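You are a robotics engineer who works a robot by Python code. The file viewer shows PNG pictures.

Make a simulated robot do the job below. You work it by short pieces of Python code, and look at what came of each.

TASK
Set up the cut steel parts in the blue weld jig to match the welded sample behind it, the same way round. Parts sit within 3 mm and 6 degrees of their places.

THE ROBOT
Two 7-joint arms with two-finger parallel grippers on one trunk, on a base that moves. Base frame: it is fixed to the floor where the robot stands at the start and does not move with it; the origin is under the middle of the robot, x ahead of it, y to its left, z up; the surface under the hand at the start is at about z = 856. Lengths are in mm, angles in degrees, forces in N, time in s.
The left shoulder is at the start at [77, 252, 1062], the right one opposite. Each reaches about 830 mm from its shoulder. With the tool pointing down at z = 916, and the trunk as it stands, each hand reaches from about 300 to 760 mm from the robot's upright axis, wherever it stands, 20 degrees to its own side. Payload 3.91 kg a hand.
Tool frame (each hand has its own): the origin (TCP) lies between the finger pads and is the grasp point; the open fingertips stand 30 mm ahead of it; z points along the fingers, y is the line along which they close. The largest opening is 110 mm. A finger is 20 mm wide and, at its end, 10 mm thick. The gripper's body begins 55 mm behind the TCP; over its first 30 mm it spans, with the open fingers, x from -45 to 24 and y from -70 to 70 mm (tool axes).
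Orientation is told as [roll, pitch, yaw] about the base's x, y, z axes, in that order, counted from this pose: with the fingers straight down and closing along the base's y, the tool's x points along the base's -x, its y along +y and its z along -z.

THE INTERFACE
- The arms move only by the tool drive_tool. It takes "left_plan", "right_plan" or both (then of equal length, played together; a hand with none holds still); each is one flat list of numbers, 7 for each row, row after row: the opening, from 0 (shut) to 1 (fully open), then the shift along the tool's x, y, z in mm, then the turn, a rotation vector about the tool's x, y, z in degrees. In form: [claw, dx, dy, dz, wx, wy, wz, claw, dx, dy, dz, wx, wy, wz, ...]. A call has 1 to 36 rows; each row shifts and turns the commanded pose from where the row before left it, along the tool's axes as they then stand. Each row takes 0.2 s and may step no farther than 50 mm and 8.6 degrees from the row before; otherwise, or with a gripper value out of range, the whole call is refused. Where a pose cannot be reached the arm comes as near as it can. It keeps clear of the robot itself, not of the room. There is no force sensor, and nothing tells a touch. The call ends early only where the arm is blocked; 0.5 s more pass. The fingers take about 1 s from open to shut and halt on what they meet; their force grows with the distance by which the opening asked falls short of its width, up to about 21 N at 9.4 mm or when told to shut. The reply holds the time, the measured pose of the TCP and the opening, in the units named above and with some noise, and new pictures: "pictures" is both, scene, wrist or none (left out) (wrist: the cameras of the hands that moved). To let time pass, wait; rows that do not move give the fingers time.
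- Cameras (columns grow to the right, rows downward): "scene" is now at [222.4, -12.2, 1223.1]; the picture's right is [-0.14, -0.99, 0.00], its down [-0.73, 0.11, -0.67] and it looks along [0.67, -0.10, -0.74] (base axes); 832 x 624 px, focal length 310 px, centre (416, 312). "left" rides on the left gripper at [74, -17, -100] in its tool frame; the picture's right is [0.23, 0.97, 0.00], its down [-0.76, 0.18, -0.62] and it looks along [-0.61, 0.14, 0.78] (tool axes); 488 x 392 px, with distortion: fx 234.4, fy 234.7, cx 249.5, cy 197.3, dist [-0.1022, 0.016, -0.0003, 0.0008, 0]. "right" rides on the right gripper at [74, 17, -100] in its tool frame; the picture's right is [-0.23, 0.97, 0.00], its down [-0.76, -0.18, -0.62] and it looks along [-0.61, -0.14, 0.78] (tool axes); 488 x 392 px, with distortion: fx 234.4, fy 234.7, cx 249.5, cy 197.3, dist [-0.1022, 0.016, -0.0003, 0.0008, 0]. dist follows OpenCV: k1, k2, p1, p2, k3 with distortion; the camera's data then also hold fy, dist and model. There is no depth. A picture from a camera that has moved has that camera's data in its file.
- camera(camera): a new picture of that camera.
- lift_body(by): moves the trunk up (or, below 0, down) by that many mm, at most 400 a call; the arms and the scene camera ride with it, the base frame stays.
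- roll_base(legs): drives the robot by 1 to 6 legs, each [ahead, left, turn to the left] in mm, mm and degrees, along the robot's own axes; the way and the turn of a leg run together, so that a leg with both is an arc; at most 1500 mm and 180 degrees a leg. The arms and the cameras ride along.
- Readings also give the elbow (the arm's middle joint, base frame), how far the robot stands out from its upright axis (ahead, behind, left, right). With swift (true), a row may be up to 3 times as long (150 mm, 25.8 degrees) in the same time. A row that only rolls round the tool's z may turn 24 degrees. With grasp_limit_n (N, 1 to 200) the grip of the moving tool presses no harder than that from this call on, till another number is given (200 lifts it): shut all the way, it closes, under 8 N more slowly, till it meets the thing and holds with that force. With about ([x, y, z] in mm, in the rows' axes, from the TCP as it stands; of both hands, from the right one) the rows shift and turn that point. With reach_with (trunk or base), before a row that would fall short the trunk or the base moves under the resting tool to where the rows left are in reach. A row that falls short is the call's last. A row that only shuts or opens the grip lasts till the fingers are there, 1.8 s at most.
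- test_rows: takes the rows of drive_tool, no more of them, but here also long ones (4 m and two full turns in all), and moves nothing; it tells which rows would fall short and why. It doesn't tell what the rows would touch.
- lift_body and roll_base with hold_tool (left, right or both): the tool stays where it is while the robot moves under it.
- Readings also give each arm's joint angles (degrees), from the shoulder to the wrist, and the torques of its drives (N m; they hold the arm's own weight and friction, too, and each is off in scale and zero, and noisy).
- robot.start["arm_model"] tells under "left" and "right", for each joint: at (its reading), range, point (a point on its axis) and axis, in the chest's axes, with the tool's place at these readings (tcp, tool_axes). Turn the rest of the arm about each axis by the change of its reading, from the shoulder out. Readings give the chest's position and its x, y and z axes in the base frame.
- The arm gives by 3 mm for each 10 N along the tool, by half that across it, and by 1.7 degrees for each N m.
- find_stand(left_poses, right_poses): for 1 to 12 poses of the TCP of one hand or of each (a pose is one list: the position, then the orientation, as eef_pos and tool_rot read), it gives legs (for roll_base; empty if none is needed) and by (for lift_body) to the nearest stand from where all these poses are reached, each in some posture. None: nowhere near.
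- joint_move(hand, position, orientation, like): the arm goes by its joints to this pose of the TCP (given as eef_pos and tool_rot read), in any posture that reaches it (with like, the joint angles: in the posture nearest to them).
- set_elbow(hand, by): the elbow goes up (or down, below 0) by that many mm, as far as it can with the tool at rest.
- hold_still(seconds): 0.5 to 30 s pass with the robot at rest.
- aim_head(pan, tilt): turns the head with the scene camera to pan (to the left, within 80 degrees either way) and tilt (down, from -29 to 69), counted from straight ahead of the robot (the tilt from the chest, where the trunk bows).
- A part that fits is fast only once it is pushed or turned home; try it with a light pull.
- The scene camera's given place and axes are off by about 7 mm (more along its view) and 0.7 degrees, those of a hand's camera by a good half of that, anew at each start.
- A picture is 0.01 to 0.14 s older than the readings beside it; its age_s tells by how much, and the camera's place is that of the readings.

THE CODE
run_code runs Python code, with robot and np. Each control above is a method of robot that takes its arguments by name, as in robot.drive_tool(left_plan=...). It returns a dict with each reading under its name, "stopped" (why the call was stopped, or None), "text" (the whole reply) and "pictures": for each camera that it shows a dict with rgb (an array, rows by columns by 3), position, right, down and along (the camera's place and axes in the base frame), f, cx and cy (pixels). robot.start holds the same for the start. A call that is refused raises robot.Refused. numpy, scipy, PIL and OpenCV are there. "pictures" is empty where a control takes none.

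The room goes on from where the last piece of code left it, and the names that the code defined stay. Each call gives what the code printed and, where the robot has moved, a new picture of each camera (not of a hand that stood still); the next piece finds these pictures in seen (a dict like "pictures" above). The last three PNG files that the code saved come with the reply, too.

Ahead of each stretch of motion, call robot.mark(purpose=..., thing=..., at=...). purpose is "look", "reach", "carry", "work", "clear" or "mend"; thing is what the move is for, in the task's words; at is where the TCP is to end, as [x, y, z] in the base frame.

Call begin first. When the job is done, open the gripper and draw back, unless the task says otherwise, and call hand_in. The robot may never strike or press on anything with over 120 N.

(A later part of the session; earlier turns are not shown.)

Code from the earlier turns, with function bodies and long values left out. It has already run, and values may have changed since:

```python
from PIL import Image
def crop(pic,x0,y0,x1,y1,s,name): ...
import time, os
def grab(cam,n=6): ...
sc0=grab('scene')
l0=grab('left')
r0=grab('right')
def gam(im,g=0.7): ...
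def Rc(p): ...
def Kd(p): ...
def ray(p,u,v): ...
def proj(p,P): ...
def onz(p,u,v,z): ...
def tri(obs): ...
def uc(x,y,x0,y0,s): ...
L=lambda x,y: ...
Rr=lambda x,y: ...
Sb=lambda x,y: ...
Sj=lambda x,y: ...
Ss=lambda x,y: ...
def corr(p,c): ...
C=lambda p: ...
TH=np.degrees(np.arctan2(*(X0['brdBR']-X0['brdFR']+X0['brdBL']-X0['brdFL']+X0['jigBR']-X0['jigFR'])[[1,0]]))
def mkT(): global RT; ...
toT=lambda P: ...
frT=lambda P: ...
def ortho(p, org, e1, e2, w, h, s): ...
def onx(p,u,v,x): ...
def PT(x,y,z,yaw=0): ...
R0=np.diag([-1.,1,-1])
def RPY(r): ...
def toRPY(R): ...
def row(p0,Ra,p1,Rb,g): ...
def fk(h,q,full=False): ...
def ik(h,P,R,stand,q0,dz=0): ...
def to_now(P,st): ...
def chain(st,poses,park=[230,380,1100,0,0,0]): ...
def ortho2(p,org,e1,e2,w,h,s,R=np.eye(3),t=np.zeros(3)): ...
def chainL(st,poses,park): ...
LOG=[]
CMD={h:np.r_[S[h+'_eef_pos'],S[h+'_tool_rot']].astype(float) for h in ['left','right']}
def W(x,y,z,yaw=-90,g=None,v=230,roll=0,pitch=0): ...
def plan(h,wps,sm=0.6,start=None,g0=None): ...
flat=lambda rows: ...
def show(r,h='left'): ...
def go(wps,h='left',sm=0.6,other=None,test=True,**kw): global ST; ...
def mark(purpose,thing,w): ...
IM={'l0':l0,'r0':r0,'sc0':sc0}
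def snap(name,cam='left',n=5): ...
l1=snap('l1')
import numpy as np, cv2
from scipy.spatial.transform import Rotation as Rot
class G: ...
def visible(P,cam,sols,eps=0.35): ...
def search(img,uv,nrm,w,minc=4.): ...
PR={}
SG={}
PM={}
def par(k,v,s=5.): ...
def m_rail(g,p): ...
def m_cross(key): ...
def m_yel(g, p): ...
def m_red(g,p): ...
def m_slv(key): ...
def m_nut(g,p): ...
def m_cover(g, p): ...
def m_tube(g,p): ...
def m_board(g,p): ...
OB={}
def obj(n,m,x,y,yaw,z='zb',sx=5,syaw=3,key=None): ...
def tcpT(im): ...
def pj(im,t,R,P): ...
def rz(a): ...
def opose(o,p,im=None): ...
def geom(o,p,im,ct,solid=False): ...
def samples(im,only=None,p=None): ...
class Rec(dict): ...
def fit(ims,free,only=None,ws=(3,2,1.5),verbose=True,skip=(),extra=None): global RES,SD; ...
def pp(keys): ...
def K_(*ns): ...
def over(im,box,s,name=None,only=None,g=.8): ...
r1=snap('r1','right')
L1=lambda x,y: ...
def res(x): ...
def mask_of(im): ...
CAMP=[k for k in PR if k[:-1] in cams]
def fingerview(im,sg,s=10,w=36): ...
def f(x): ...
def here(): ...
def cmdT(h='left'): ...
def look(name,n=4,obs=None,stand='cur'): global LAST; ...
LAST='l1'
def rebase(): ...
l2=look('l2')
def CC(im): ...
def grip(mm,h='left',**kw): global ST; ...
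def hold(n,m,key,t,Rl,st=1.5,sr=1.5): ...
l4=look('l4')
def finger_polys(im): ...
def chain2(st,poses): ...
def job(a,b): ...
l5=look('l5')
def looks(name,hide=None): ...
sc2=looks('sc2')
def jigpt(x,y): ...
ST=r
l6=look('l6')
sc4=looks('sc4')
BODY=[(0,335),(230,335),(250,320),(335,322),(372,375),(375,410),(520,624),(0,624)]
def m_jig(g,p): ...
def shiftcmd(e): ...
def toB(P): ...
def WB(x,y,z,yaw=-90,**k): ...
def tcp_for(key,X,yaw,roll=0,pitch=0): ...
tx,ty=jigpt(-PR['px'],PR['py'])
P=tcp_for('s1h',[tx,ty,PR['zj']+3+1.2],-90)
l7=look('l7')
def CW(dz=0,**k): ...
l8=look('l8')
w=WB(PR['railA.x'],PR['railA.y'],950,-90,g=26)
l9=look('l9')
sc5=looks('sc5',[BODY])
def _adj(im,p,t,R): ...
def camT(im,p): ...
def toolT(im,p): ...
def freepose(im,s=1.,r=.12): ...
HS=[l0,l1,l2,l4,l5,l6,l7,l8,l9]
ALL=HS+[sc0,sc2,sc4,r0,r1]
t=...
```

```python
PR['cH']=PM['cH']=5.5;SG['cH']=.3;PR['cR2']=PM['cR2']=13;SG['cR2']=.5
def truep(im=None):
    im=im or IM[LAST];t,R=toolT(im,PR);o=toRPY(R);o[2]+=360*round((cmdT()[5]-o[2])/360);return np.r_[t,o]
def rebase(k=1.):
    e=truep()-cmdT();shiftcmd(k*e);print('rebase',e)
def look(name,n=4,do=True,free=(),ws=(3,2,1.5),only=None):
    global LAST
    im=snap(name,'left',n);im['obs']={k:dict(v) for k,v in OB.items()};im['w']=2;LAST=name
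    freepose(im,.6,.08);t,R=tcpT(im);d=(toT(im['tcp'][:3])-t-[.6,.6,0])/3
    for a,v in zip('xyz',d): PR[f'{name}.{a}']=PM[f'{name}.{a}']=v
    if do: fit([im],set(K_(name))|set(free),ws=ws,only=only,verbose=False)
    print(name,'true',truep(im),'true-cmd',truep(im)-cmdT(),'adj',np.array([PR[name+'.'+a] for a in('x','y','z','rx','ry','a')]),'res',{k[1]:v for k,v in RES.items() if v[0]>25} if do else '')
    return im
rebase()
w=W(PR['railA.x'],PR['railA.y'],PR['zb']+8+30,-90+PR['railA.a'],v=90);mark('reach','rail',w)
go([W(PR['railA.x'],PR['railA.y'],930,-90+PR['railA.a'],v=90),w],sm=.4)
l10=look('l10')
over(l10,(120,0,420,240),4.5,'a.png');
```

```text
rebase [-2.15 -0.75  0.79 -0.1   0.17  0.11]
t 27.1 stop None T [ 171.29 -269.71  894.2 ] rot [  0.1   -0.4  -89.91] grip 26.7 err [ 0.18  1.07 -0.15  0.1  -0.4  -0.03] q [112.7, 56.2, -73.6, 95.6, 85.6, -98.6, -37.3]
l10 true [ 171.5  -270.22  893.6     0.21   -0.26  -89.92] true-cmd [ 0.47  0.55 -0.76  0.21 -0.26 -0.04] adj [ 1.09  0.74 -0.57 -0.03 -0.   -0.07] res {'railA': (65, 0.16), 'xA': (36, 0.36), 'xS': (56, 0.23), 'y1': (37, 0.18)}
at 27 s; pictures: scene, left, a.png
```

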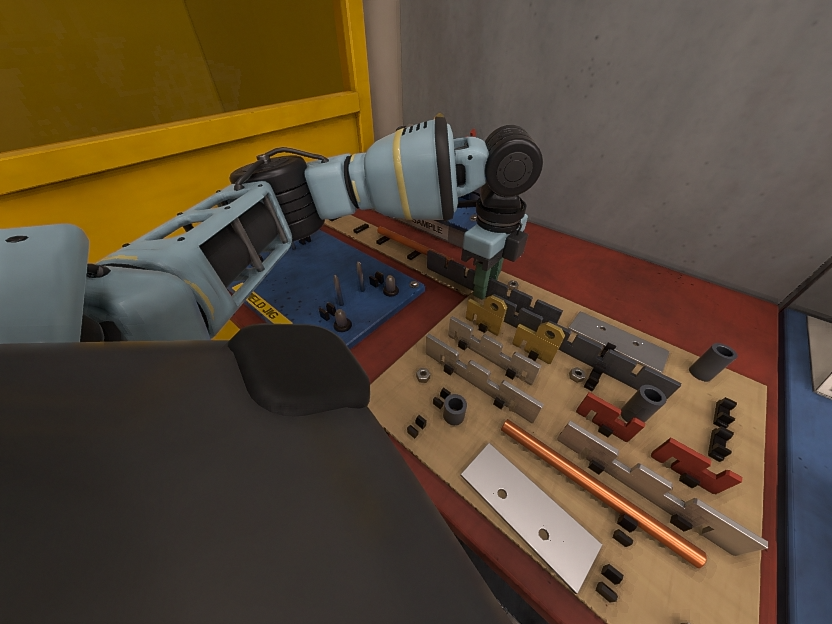

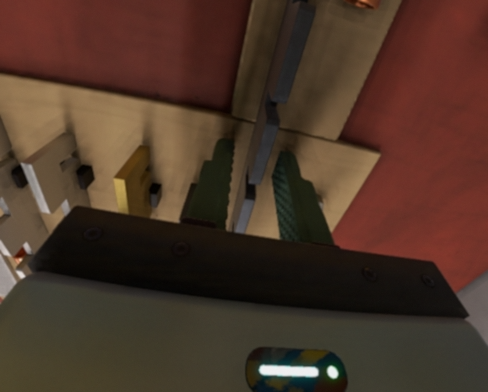

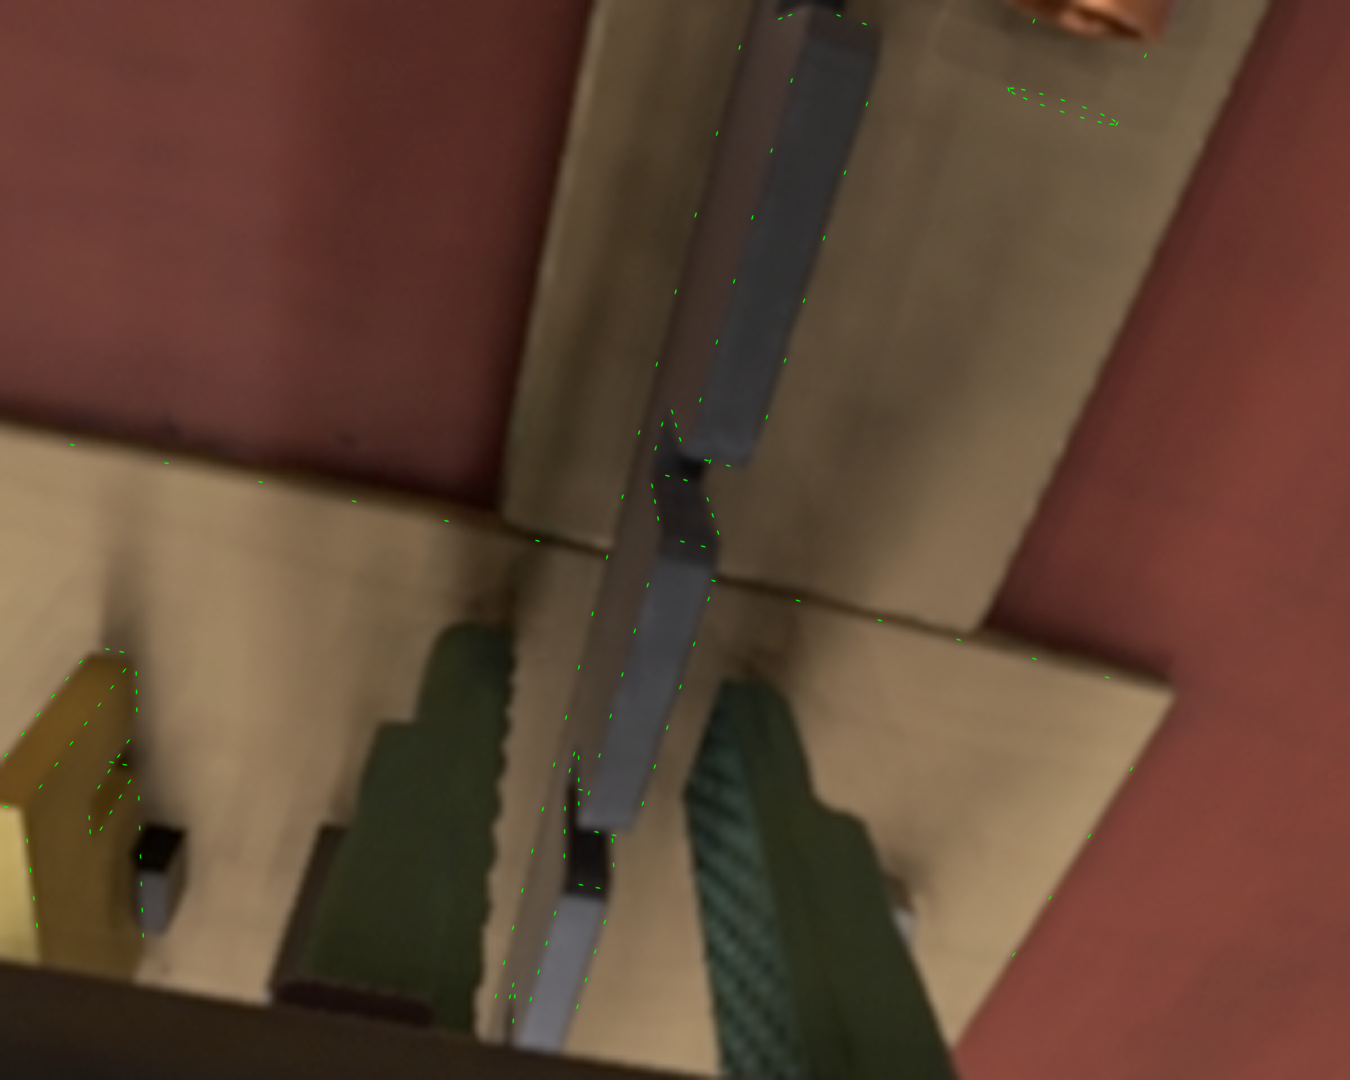

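```python
par('rc',1.5,.7);PR['H']=PM['H']=39.8;SG['H']=.3
def m_rail(g,p):
    L,H,n,d,k=p['rL'],p['H'],p['rn'],p['rd'],p['rc'];pts=[(-L,0),(-L,H)];ns=[6,6];prev=-L
    for i in range(-2,3):
        c=i*p['rp'];pts+=[(c-n-k,H),(c-n,H-k*1.5),(c-n,H-d),(c+n,H-d),(c+n,H-k*1.5),(c+n+k,H)];ns+=[1,3,2,3,1,6];g.box_solid(-p['th']/2,p['th']/2,prev,c-n,0,H-1);prev=c+n
    pts+=[(L,H),(L,0)];ns+=[6,30];g.plate(pts,ns,p['th']);t=p['th']/2;g.box_solid(-t,t,prev,L,0,H);g.box_solid(-t,t,-L,L,0,H-d)
def setm(n,m):
    if n in OB: OB[n]['m']=m
    for im in IM.values():
        if n in im.get('obs',{}): im['obs'][n]['m']=m
setm('railA',m_rail);setm('railB',m_rail);PR['t2.y']=PM['t2.y']=-83
_opose=opose
def opose(o,p,im=None):
    if o['kind']=='hand' and im.get('hand') is not None: im=im['hand']
    return _opose(o,p,im)
def arm_polys(im,hand):
    ct,cR=camT(im,PR);t,R=toolT(hand,PR);z=R[:,2];sh=toT(np.array(ST['chest position'])+np.array(ST['chest axes']).T@[20,252,0]);el=toT(ST['left_elbow']);wr=t-190*z
    U=np.random.RandomState(0).randn(80,3);U/=np.linalg.norm(U,axis=1)[:,None];out=[]
    def hull(P):
        q=(P-ct)@cR;P=P[q[:,2]>25]
        if len(P)>3: out.append(cv2.convexHull(np.clip(pj0(im,ct,cR,P),-3000,3000).astype(np.float32)).reshape(-1,2).round().astype(np.int32))
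    for a,b,r_ in[(sh,el,80),(el,wr,75),(wr,t-125*z,56)]: hull(np.vstack([a+(b-a)*f+r_*U for f in np.linspace(0,1,5)]))
    bx=lambda x,y,zz:np.array([[a,b,c] for a in x for b in y for c in zz])@R.T+t
    hull(bx((-48,28),(-62,62),(-110,-52)));hull(bx((40,100),(-45,10),(-135,-80)));h=hand['grip']/2
    for sg in(1,-1): hull(bx((-10,10),(sg*h,sg*(h+11)),(30,0)));hull(bx((-10,10),(sg*h,sg*(h+20)),(-60,6)))
    return out
def pj0(im,t,R,P):
    q=(P-t)@R;return q[:,:2]/q[:,2:]*im['f']+[im['cx'],im['cy']]
def looks(name,fitit=True):
    im=snap(name,'scene',3);im['obs']={k:dict(v) for k,v in OB.items()};im['hand']=IM[LAST];freepose(im,1,.1);im['hide']=[BODY]+arm_polys(im,IM[LAST])
    if fitit: fit([im],set(K_(name)),ws=(2,1.5),only=[k for k,v in OB.items() if v['kind']=='table'],verbose=False)
    return im
def pick(n,im,key=None,center=True):
    # the part n, as it stood in picture im, is now in the hand
    t,R=toolT(im,PR);X,Ro=opose(OB[n],PR,im);tl=R.T@(X-t);Rl=R.T@Ro;print('in hand',tl,toRPY(Rl))
    a=toRPY(Rl)[2];Rl=RPY([toRPY(Rl)[0],toRPY(Rl)[1],a]);m=OB[n]['m'];return tl,Rl,m
def take(n,im,y=0.,snap90=True,st=1.,sr=1.):
    t,R=toolT(im,PR);X,Ro=opose(OB[n],PR,im);tl=R.T@(X-t);Rl=R.T@Ro;print('in hand',tl)
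    e=Rot.from_matrix(Rl@R0).as_euler('xyz',degrees=True);print('angles',e)
    if snap90: e=np.array([0,e[1],90*round(e[2]/90)]);Rl=Rot.from_euler('xyz',e,degrees=True).as_matrix()@R0
    if y is not None: tl[1]=y
    m=OB.pop(n)['m'];hold(n,m,n+'h',tl,Rl,st,sr)
def handpose(n,im=None):
    im=im or IM[LAST];X,R=opose(OB[n],PR,im);return np.r_[X,Rot.from_matrix(R).as_euler('xyz',degrees=True)]
def tool_for(n,X,a,rx=0,ry=0):
    # tool pose that puts the held part n at X with heading a
    o=OB[n];k=o['key'];Rl=o['R0']@Rot.from_rotvec(np.radians([PR[k+'.rx'],PR[k+'.ry'],PR[k+'.a']])).as_matrix()
    R=Rot.from_euler('xyz',[rx,ry,a],degrees=True).as_matrix()@Rl.T;t=np.array(X,float)-R@[PR[k+'.x'],PR[k+'.y'],PR[k+'.z']];e=toRPY(R)
    if e[2]>60: e[2]-=360
    return np.r_[t,e]
def WT(P,dz=0,**k): return W(P[0],P[1],P[2]+dz,P[5],roll=P[3],pitch=P[4],**k)
grip(0)
take('railA',l10)
tx,ty=jigpt(PR['px'],0)
P=tool_for('railA',[tx,ty,PR['zj']],PR['jig.a']);print(P)
w=WT(P,27,v=120);mark('carry','rail',w)
c=cmdT()
go([CW(100,v=150),W(P[0],P[1],1000,-90),w])
l11=look('l11',free=K_('railAh'));s11=looks('s11')
pp(K_('railAh'));print(handpose('railA'),'want',tx,ty)
Image.fromarray(np.vstack([over(l11,(60,0,460,250),3.5),over(s11,(200,190,480,350),5)])).save('a.png')
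```

```text
t 27.9 stop None T [ 171.19 -269.7   894.2 ] rot [  0.    -0.4  -89.91] grip 5.5 err [ 0.08  1.07 -0.15  0.   -0.4  -0.03] q [112.7, 56.2, -73.6, 95.5, 85.6, -98.6, -37.3]
in hand [-0.38 -0.61 37.24]
angles [ -0.26   0.21 -90.04]
[ 61.48   0.91 903.58   0.21   0.   -89.88]
t 31.6 stop None T [ 62.29   1.98 928.1 ] rot [  0.1   -0.4  -89.81] grip 5.6 err [ 0.71  1.14 -2.48 -0.11 -0.4   0.07] q [120.4, 97.4, -78.7, 103.3, 92.6, -98.8, -69.4]
l11 true [ 62.26   1.55 927.22  -0.03  -0.25 -89.91] true-cmd [ 0.78  0.64 -3.36 -0.24 -0.25 -0.03] adj [-0.18  0.75 -0.65 -0.01  0.22  0.06] res {'jig': (57, 0.19), 't2': (44, 0.27), 'railA': (32, 0.18)}
railAh.x=-0.31(0.00)  railAh.y=0.32(0.00)  railAh.z=36.80(0.00)  railAh.rx=0.24(0.00)  railAh.ry=-0.28(0.00)  railAh.a=-0.03(0.00)
[ 62.57   1.08 890.41  -0.01  -0.04   0.06] want 61.61903117036714 0.5314705373663441
at 32 s; pictures: scene, left, a.png
```

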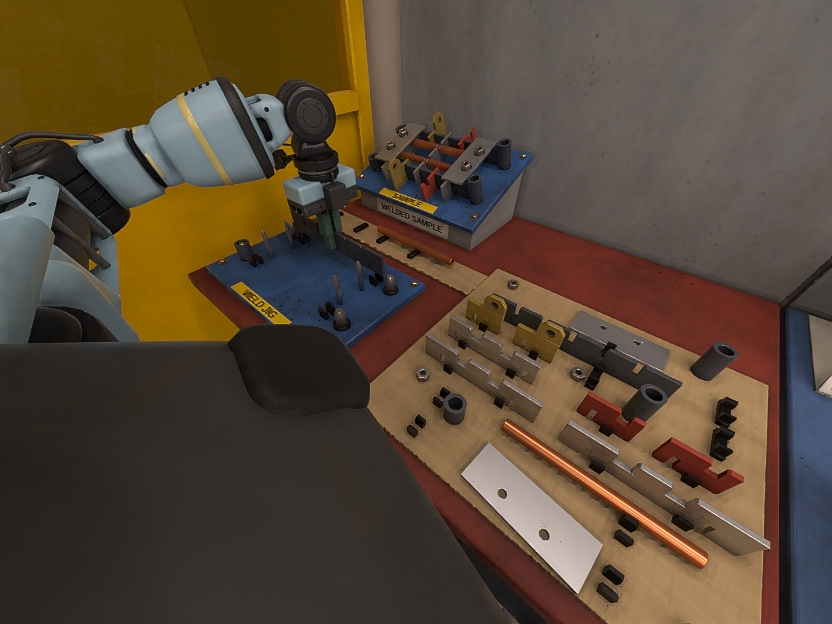

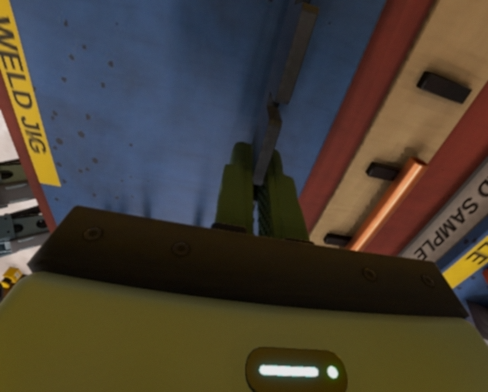

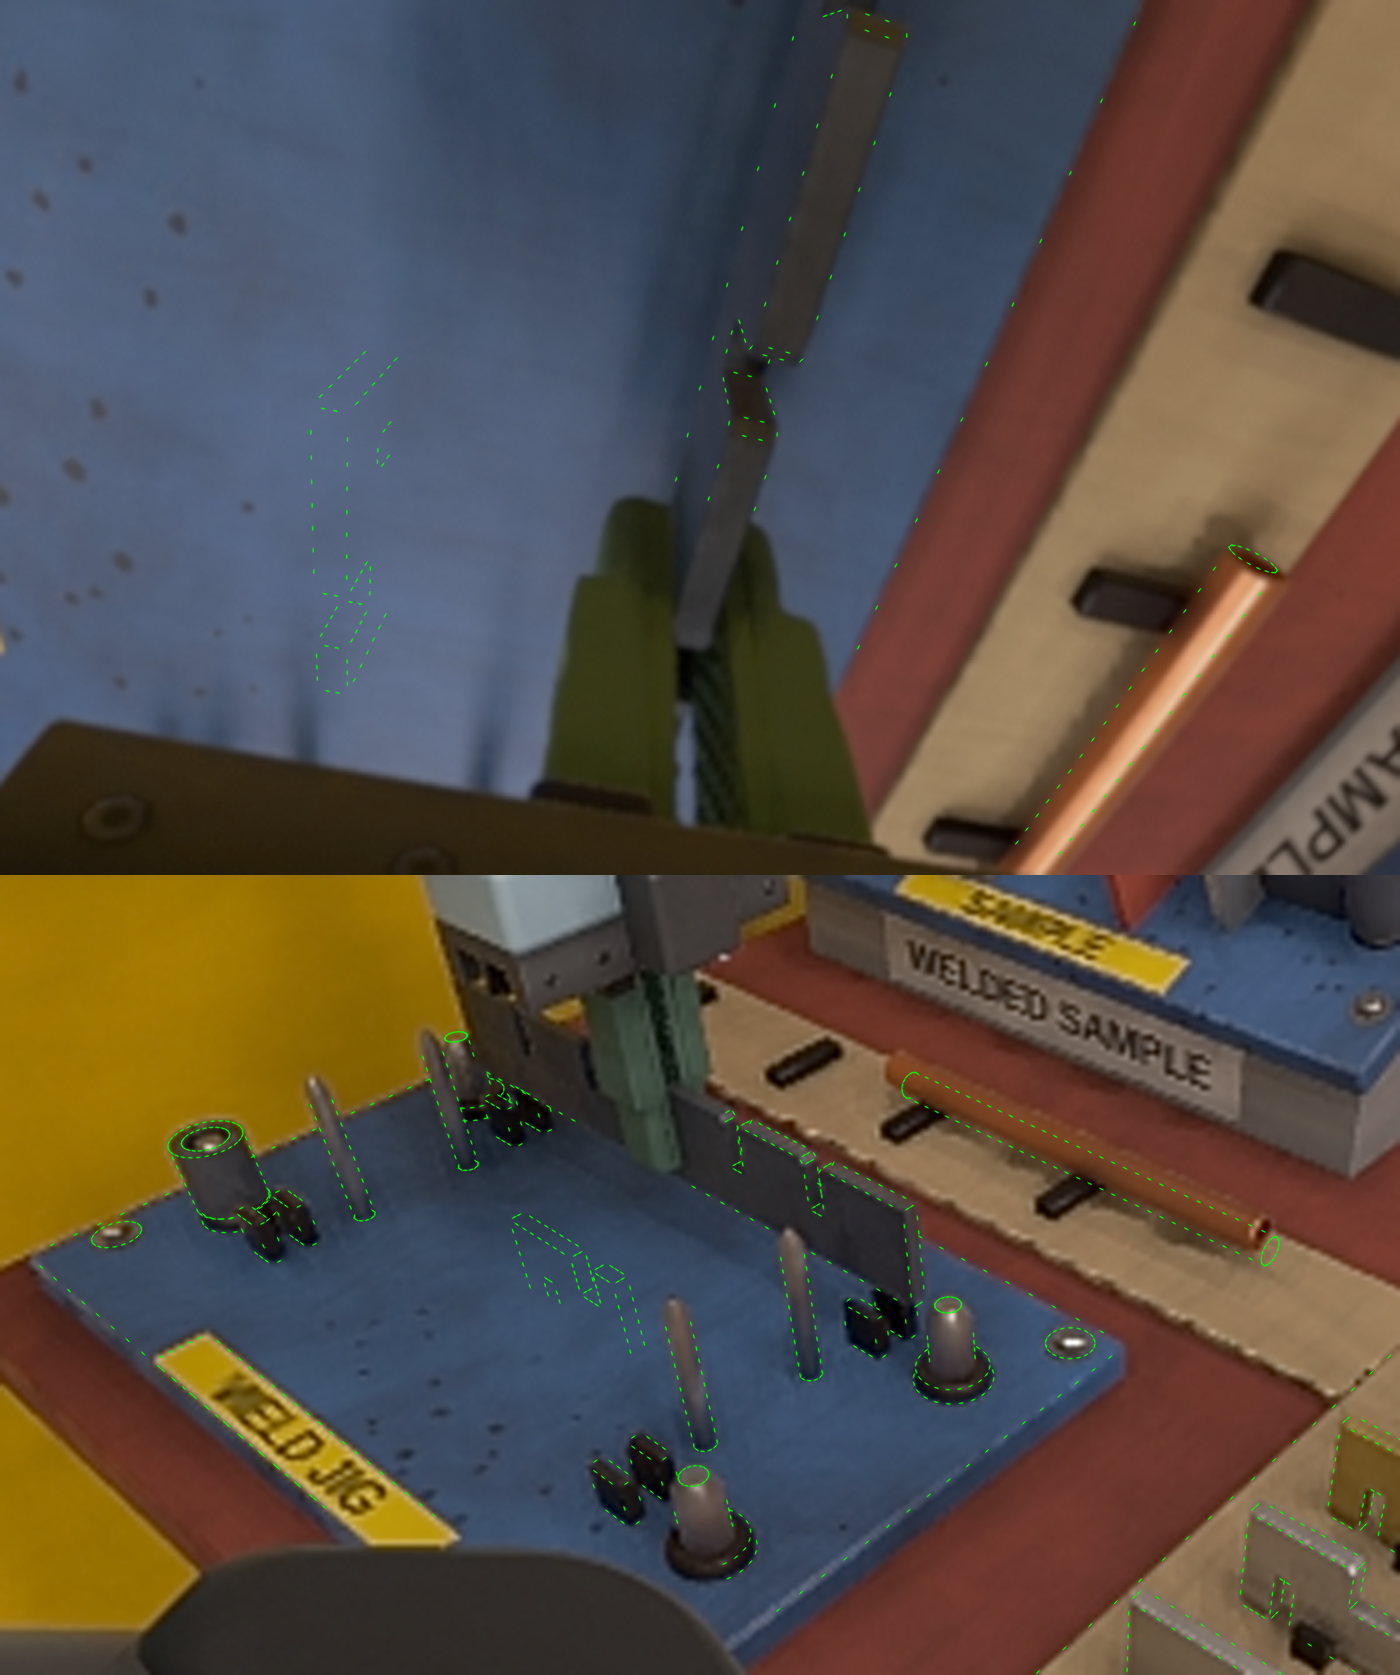

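```python
for a in('x','y','z','rx','ry','a'):
    par('ri1.'+a,PR['r1.'+a],SG['r1.'+a]);PM['ri1.'+a]=0
    for D in(PR,PM,SG): D.pop('r1.'+a)
r1['name']='ri1';par('r1.x',52.4,3);par('r1.y',-493.6,3);par('r1.a',0,2)
for n,z in(('t1',0),('t2',5)): par(n+'.z',z,3);par(n+'.rx',0,1.5);par(n+'.ry',0,.01)
PR['t2.x']=PM['t2.x']=201;PR['t2.y']=PM['t2.y']=-84
def orthoM(im,x0,x1,y0,y1,z,s):
    ct,cR=camT(im,PR);ys=y1-(np.arange(int((y1-y0)*s))+.5)/s;xs=x1-(np.arange(int((x1-x0)*s))+.5)/s
    Y,X=np.meshgrid(ys,xs);uv=pj(im,ct,cR,np.c_[X.ravel(),Y.ravel(),np.full(X.size,z)]).reshape(X.shape+(2,)).astype(np.float32)
    return cv2.remap(im['rgb'],uv[...,0],uv[...,1],cv2.INTER_CUBIC),xs,ys
o,xs,ys=orthoM(sc0,-95,110,-170,170,PR['zj'],4)
b=o[...,2].astype(np.float32);d=cv2.GaussianBlur(b,(0,0),14)-cv2.GaussianBlur(b,(0,0),3)
mx=(d==cv2.dilate(d,np.ones((21,21))))&(d>7);SPOT=[]
for i,j in zip(*np.where(mx)):
    x,y=xs[i]-PR['jig.x'],ys[j]-PR['jig.y']
    if (abs(y)>92 and x>-68) or x<-98 or (abs(y)>150): continue
    w_=np.clip(d[i-10:i+11,j-10:j+11]-d[i,j]/2,0,None)
    if w_.shape!=(21,21): continue
    di=(w_.sum(1)@np.arange(-10,11))/w_.sum();dj=(w_.sum(0)@np.arange(-10,11))/w_.sum()
    q=rz(-PR['jig.a'])@[x-di/4,y-dj/4,0];SPOT.append((q[0],q[1],max(1.2,np.sqrt((w_>0).sum()/np.pi)/4)));cv2.circle(o,(int(j),int(i)),14,(255,255,0))
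print(np.array(SPOT).T)
for i,(x,y,r_) in enumerate(SPOT): par(f'sp{i}.x',x,.7);par(f'sp{i}.y',y,.7);par(f'sp{i}.r',r_,.4)
def m_spot(i):
    def f(g,p): g.circle((p[f'sp{i}.x'],p[f'sp{i}.y'],0),p[f'sp{i}.r'],8,'spot')
    return f
def m_spots(g,p):
    for i in range(len(SPOT)): m_spot(i)(g,p)
OB['spots']=dict(OB['jig'],m=m_spots)
for im in IM.values():
    if 'obs' in im: im['obs']['spots']=dict(OB['spots'])
sc5['hide']=[BODY,[(0,215),(300,110),(430,65),(565,65),(545,235),(500,280),(470,230),(340,215),(215,340),(0,340)]];freepose(sc5)
ALL=HS+[l10,l11,sc0,sc2,sc4,r0,r1,s11]
fit(ALL,set(PR),ws=(3,2,1.5,1.5))
pp(CAMP);pp(['zb','zj','cz','px','py','rL','rp','rn','rc','xs','H','th','tR','tL','fg','fw','jig.x','jig.y','jig.a']+K_('railAh','t1','t2','r1','l11'))
print(handpose('railA'),'want',jigpt(PR['px'],0),PR['zj'],PR['jig.a'])
Image.fromarray(over(l11,(0,0,488,260),3)).save('a.png')
```

```text
[[  78.93   69.66   61.33   23.94   13.79    5.78  -21.12  -34.2   -36.24  -36.89  -44.45  -44.45  -50.85  -51.36  -60.88  -64.98  -65.26  -70.18
   -70.8   -72.41  -72.52  -72.82  -73.64  -78.27  -78.07  -80.33  -81.48  -90.37  -90.46  -92.56  -93.03  -93.22  -97.92  -98.24]
 [ -82.63  -85.62  -88.42  -81.59  -85.71  -89.34  -55.7   -24.26  -54.96  -76.72  -60.75   31.83   17.22  -81.33   39.03   -7.71  -44.88   31.62
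    50.34 -109.73  -82.93  -23.01  -55.25 -135.64   16.54  -58.21 -125.61 -147.08   -9.46  -32.62 -139.6   -13.52  -39.54  -73.19]
 [   2.31    2.4     2.19    2.15    2.53    2.57    1.2     1.28    1.2     1.28    1.26    1.42    1.42    1.47    1.35    1.72    2.14    1.45
     1.39    1.65    1.66    2.22    1.53    1.61    1.45    1.59    1.5     1.6     1.58    2.43    1.93    1.35    1.49    1.63]]
n 20766 median 0.2
scene0=7.87(0.65)  scene1=1.56(0.67)  scene2=9.99(0.71)  scene3=0.86(0.06)  scene4=0.21(0.07)  scene5=0.19(0.07)  left0=-2.35(0.25)  left1=2.43(0.30)  left2=1.97(0.43)  left3=0.15(0.05)  left4=0.13(0.05)  left5=0.09(0.06)  right0=-0.84(0.85)  right1=-2.23(0.87)  right2=9.60(0.88)  right3=0.50(0.09)  right4=-0.13(0.10)  right5=-0.27(0.09)
zb=856.47(0.51)  zj=866.25(0.51)  cz=6.16(0.26)  px=54.92(0.06)  py=144.96(0.13)  rL=129.94(0.14)  rp=42.53(0.05)  rn=3.66(0.04)  rc=1.62(0.07)  xs=54.94(0.08)  H=39.62(0.07)  th=6.09(0.03)  tR=5.49(0.04)  tL=99.67(0.13)  fg=4.49(0.10)  fw=5.94(0.13)  jig.x=6.45(0.34)  jig.y=0.37(0.36)  jig.a=0.08(0.06)  t1.x=-26.32(0.52)  t1.y=-518.44(0.48)  t1.a=-0.15(0.11)  t2.x=194.78(0.47)  t2.y=-81.82(0.42)  t2.a=-0.72(0.21)  railAh.x=-0.70(0.37)  railAh.y=0.21(0.35)  railAh.z=36.54(0.51)  railAh.rx=-0.03(0.27)  railAh.ry=-0.26(0.43)  railAh.a=-0.14(0.15)  l11.x=-0.41(0.31)  l11.y=-0.02(0.30)  l11.z=-0.38(0.30)  l11.rx=0.01(0.06)  l11.ry=0.07(0.06)  l11.a=0.01(0.05)  r1.x=52.37(0.50)  r1.y=-494.57(0.46)  r1.a=0.07(0.26)  t1.z=4.08(0.28)  t1.rx=-0.43(0.15)  t1.ry=-0.00(0.01)  t2.z=11.27(0.33)  t2.rx=1.24(0.20)  t2.ry=-0.00(0.01)
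[ 62.32  -0.06 890.95  -0.25  -0.18  -0.1 ] want [61.37  0.45] 866.2534929814982 0.0845763160519577
at 32 s; pictures: a.png
```

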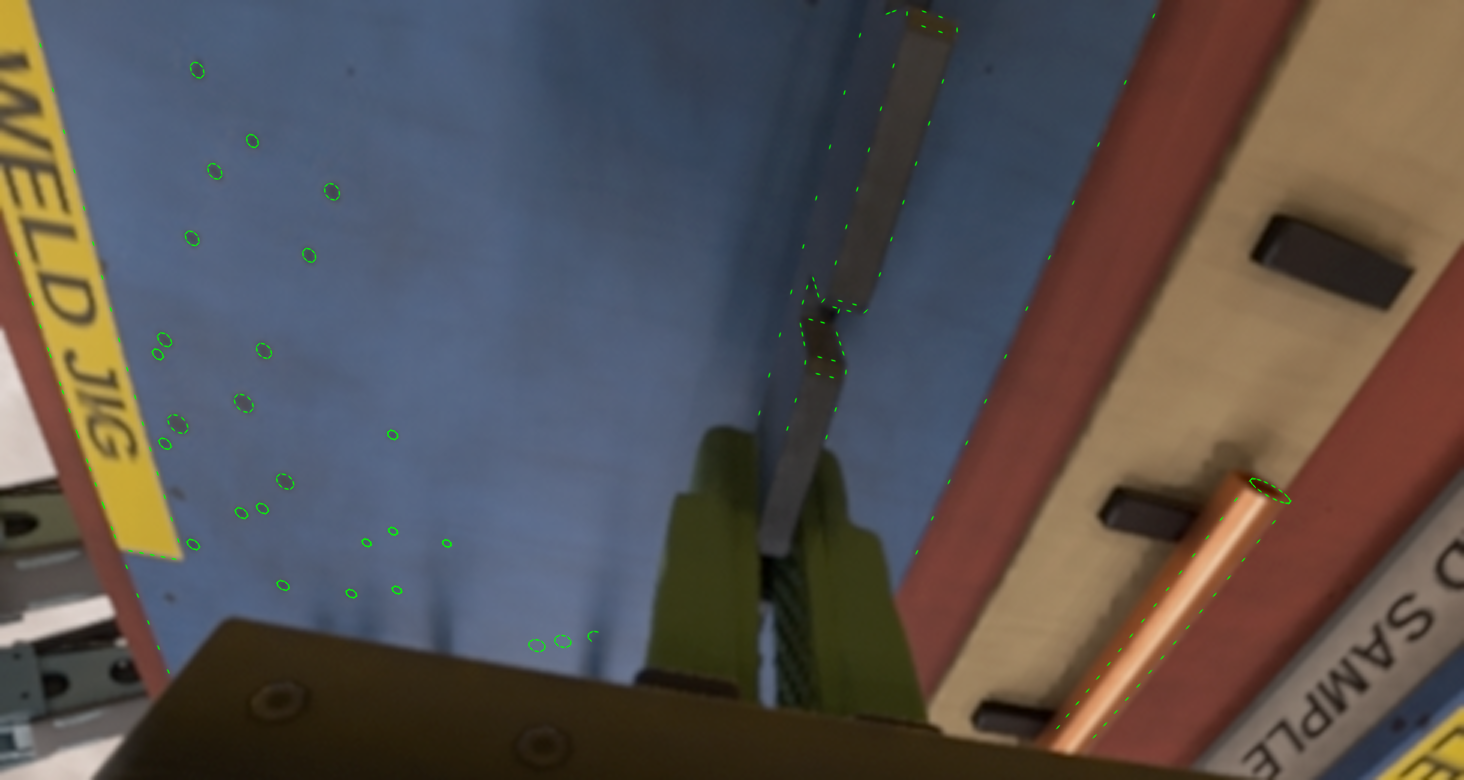

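```python
def m_spots(g,p):
    for i in range(6,len(SPOT)): m_spot(i)(g,p)
setm('spots',m_spots)
rebase()
tx,ty=jigpt(PR['px'],0)
P=tool_for('railA',[tx,ty,PR['zj']-.5],PR['jig.a']);print(P,cmdT())
w=WT(P,v=30);mark('carry','rail',w)
go([WT(P,21,v=20),w],sm=.4)
l12=look('l12',free=K_('railAh'));s12=looks('s12')
fit([l12,s12],set(K_('railAh','l12','s12')),ws=(2,1.5))
pp(K_('railAh'));print(handpose('railA'),'want',tx,ty,PR['zj'],ST['left_joint torques'],LOG[-2]['left_joint torques'])
Image.fromarray(over(s12,(220,200,440,350),6)).save('a.png')
```

```text
rebase [ 0.55 -0.13 -3.09 -0.09 -0.22 -0.08]
[ 61.2    1.12 902.29  -0.05   0.03 -89.78] [ 62.03   0.78 927.48   0.12  -0.22 -89.96]
t 33.2 stop None T [ 62.71   3.45 903.  ] rot [  0.1   -0.4  -89.91] grip 5.6 err [ 1.31  2.45  0.71  0.15 -0.43 -0.13] q [118.0, 98.1, -80.8, 103.9, 92.0, -94.4, -69.6]
l12 true [ 61.55   1.51 903.49   0.13  -0.2  -89.98] true-cmd [ 0.35  0.39  1.2   0.19 -0.23 -0.21] adj [-0.26  0.09  0.72  0.04  0.05  0.04] res {'jig': (42, 0.14), 't2': (27, 0.76), 'spots': (148, 0.14)}
n 2910 median 0.17
railAh.x=-0.61(0.25)  railAh.y=0.16(0.41)  railAh.z=36.94(0.43)  railAh.rx=-0.06(0.33)  railAh.ry=-0.32(0.65)  railAh.a=-0.06(0.17)
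[ 61.81   0.8  866.6   -0.27  -0.26  -0.03] want 61.37348852134605 0.44618419003123244 866.2534929814982 [6.74, 1.03, 9.71, -0.74, -0.1, 0.05, -0.05] [7.0, 0.63, 9.41, -0.61, 0.08, 0.02, -0.02]
at 33 s; pictures: scene, left, a.png
```

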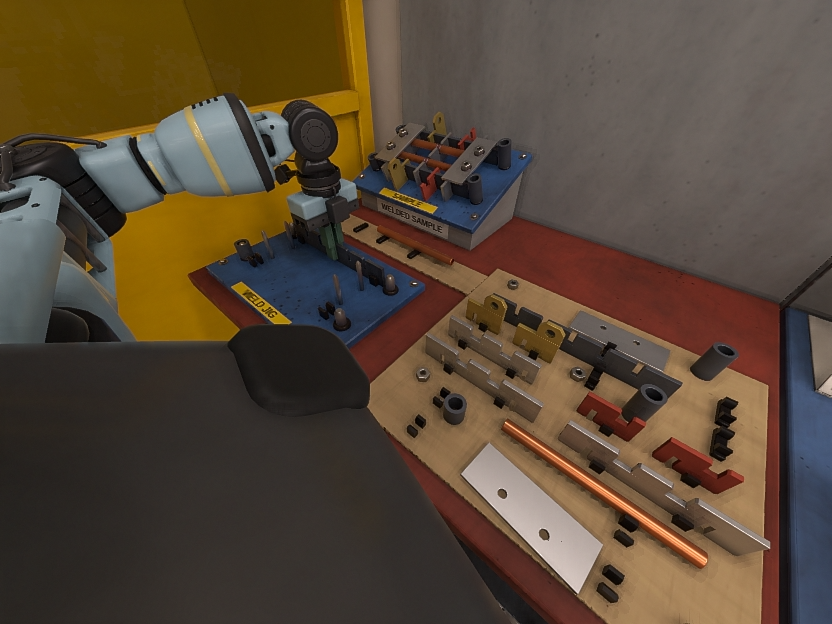

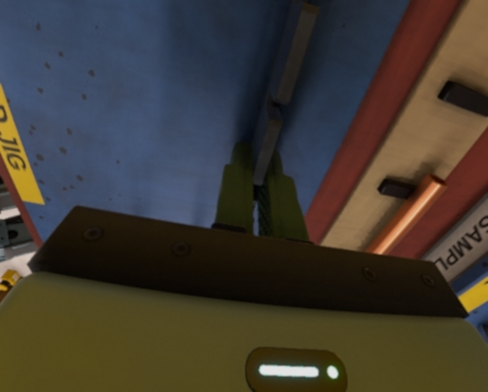

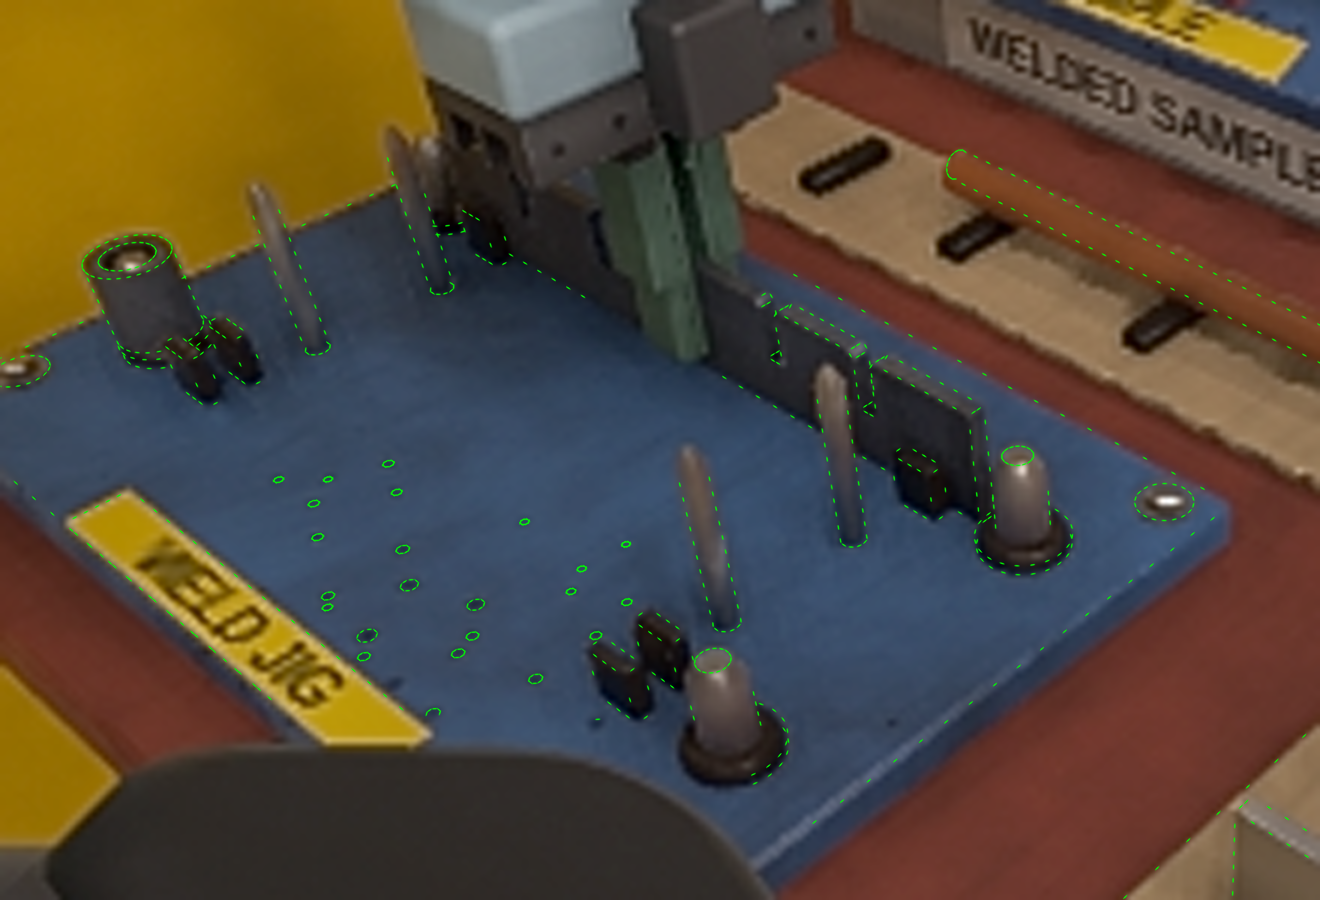

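```python
def put(n,z='zj',full=False,sx=1.,X=None):
    X=handpose(n) if X is None else X;m=OB.pop(n)['m'];obj(n,m,X[0],X[1],X[5],z,sx=sx,syaw=1,key=n+'j')
    if full: par(n+'j.z',0,full);par(n+'j.rx',0,1);par(n+'j.ry',0,1)
mark('clear','rail',CW(80))
grip(19);put('railA',full=.5)
shiftcmd([0,0,2.5,0,0,0])
w=W(PR['railB.x'],PR['railB.y'],958,-90+PR['railB.a']);mark('reach','rail',w)
go([CW(75,v=170),WT(w['p']*0+np.r_[PR['railB.x'],PR['railB.y'],990,0,0,-90]),w])
l13=look('l13');s13=looks('s13')
Image.fromarray(over(l13,(60,0,460,250),3.5)).save('a.png')
```

```text
t 33.8 stop None T [ 63.01   3.43 903.3 ] rot [ -0.2    0.1  -89.81] grip 18.8 err [ 1.61  2.45  1.01 -0.15  0.07 -0.03] q [117.9, 97.8, -80.7, 103.8, 91.8, -94.8, -69.5]
t 37.4 stop None T [ 138.89 -430.56  956.4 ] rot [ -0.1    0.1  -89.81] grip 18.8 err [ 1.56  0.33 -1.6  -0.1   0.1   0.02] q [125.8, 35.5, -80.9, 92.8, 93.5, -101.2, -17.8]
l13 true [ 138.12 -430.76  956.78   -0.08    0.21  -89.81] true-cmd [ 0.82  0.   -1.22 -0.08  0.21  0.02] adj [-0.27 -0.22  0.43 -0.04 -0.02  0.05] res {'railB': (90, 0.27), 'xA': (64, 0.18), 'xB': (62, 0.17), 'xS': (68, 0.28), 'y2': (80, 0.36), 'r1': (63, 0.34), 'n2': (43, 0.19), 'n3': (49, 0.27), 'p1': (62, 0.17), 'p2': (56, 0.51)}
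at 37 s; pictures: scene, left, a.png
```

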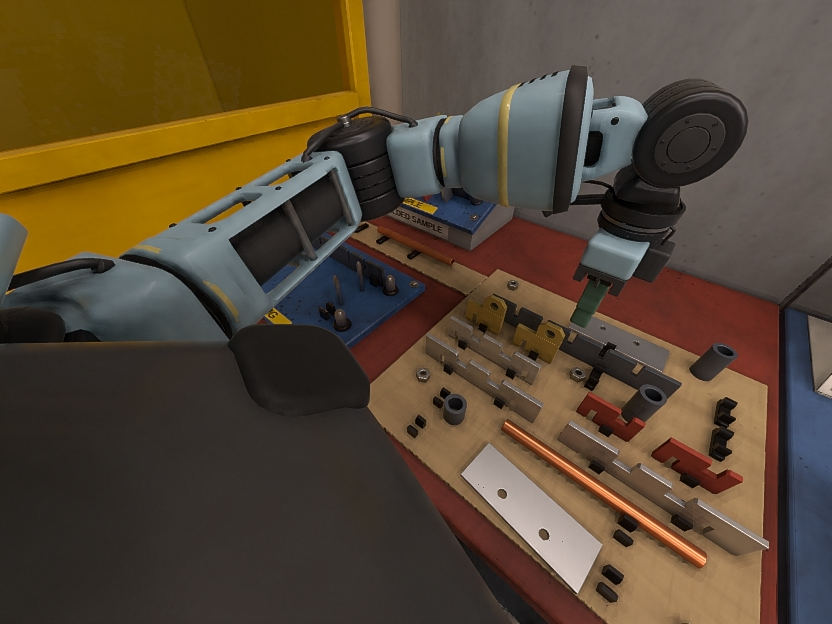

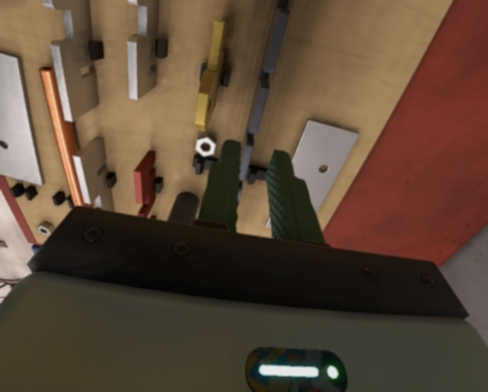

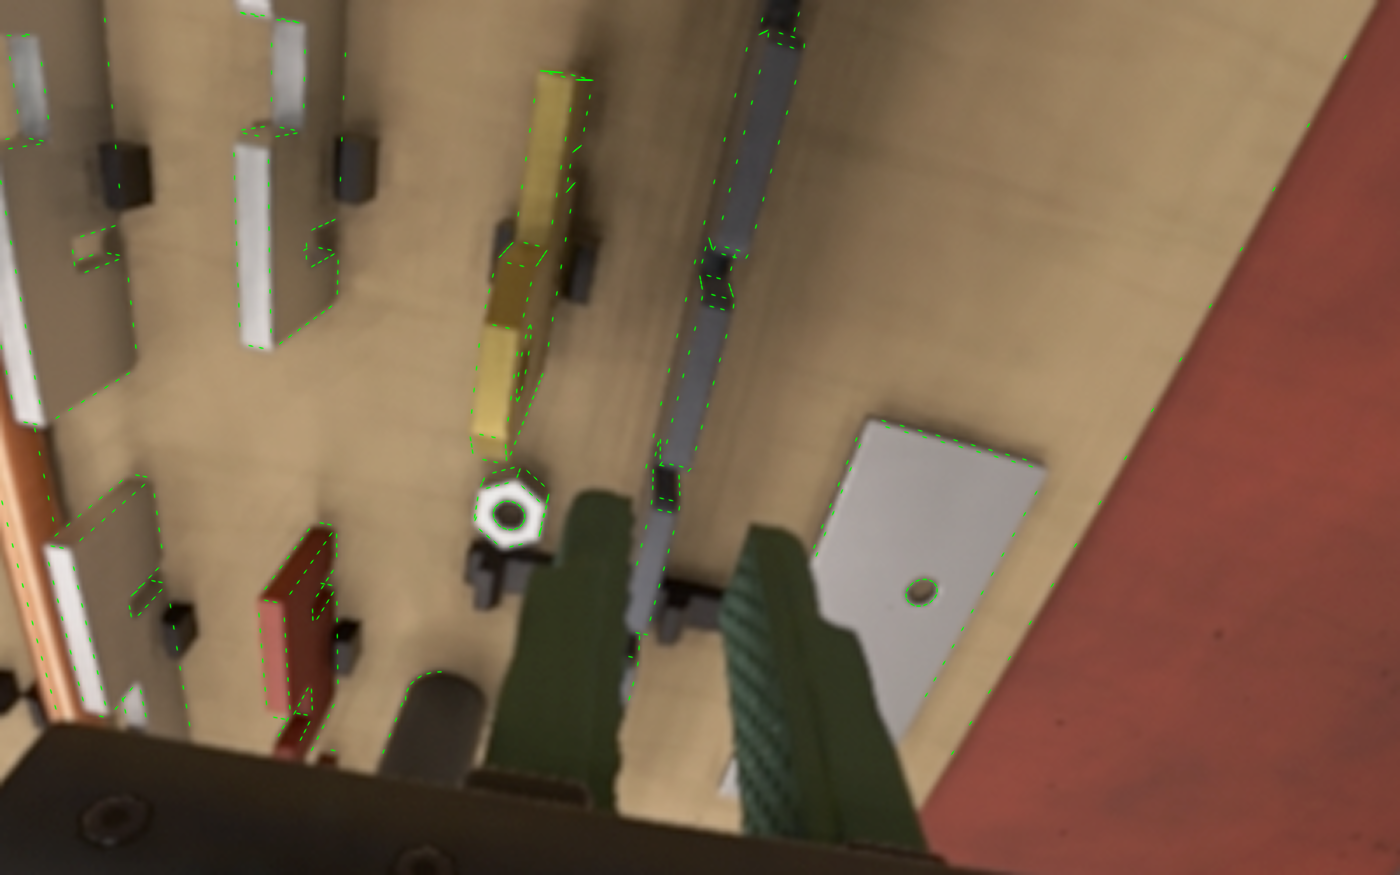

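```python
fit([l13],set(K_('l13','railB')),ws=(1.5,1.5),verbose=False);pp(K_('railB'))
rebase()
w=W(PR['railB.x'],PR['railB.y'],PR['zb']+8+30,-90+PR['railB.a'],v=90);mark('reach','rail',w)
go([W(PR['railB.x'],PR['railB.y'],935,-90+PR['railB.a'],v=90),w],sm=.4)
l14=look('l14')
e=truep()[:2]-[PR['railB.x'],PR['railB.y']];print(e)
if np.abs(e).max()<1.6:
    grip(0);take('railB',l14)
    tx,ty=jigpt(-PR['px'],0)
    P=tool_for('railB',[tx,ty-.3,PR['zj']],PR['jig.a']);print(P)
    w=WT(P,44,v=120);mark('carry','rail',w)
    go([CW(110,v=150),W(60,-160,1005,-90),W(P[0],P[1],1003,-90),w])
    l15=look('l15',free=K_('railBh'));s15=looks('s15')
    fit([l15,s15],set(K_('railBh','l15','s15')),ws=(2,1.5))
    pp(K_('railBh'));print(handpose('railB'),'want',tx,ty)
    Image.fromarray(np.vstack([over(l15,(60,0,460,250),3.5),over(s15,(180,190,460,350),5)])).save('a.png')
```

```text
railB.x=137.21(0.09)  railB.y=-430.81(0.12)  railB.a=0.09(0.10)
rebase [ 0.79 -0.02 -1.23 -0.08  0.21  0.01]
t 39.0 stop None T [ 138.28 -429.41  894.1 ] rot [  0.4   -0.3  -90.01] grip 18.8 err [ 0.95  1.48 -0.37  0.4  -0.3  -0.1 ] q [120.7, 36.9, -84.1, 95.3, 89.0, -94.7, -17.3]
l14 true [ 136.86 -430.81  894.91    0.31   -0.28  -89.93] true-cmd [-0.36 -0.01  0.43  0.31 -0.28 -0.02] adj [-0.34 -1.29 -0.54  0.06  0.02  0.02] res {'railB': (67, 0.23), 'xA': (29, 0.33), 'xB': (36, 0.19), 'xS': (57, 0.33), 'y2': (80, 0.39), 'n2': (31, 0.24), 'p2': (53, 0.51)}
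[-0.36 -0.01]
t 39.5 stop None T [ 138.18 -429.4   894.1 ] rot [  0.4   -0.3  -89.91] grip 6.2 err [ 0.85  1.48 -0.37  0.4  -0.3   0.  ] q [120.7, 36.9, -84.1, 95.3, 89.0, -94.7, -17.3]
in hand [ 0.19  0.15 38.43]
angles [ -0.28   0.31 -90.02]
[-48.68  -0.21 904.69   0.31   0.   -89.92]
t 43.8 stop None T [-50.58   2.35 946.  ] rot [  0.7    0.1  -89.91] grip 6.3 err [-2.11  2.39 -2.69  0.39  0.1   0.01] q [114.3, 117.1, -71.1, 122.9, 99.2, -97.4, -68.7]
l15 true [-50.6    0.62 946.57   0.75   0.1  -89.96] true-cmd [-1.92  0.83 -2.11  0.43  0.1  -0.05] adj [ 0.68 -0.46 -0.52 -0.05 -0.14 -0.  ] res {'jig': (96, 0.21), 'spots': (86, 0.2), 'railA': (156, 0.33), 'railB': (38, 0.2)}
n 2942 median 0.17
railBh.x=-0.02(0.23)  railBh.y=0.34(0.18)  railBh.z=37.93(0.29)  railBh.rx=0.01(0.26)  railBh.ry=-0.38(0.31)  railBh.a=-0.06(0.11)
[-49.75   0.67 908.66   0.11  -0.8   -0.03] want -48.46597144105384 0.2840461807897747
at 44 s; pictures: scene, left, a.png
```

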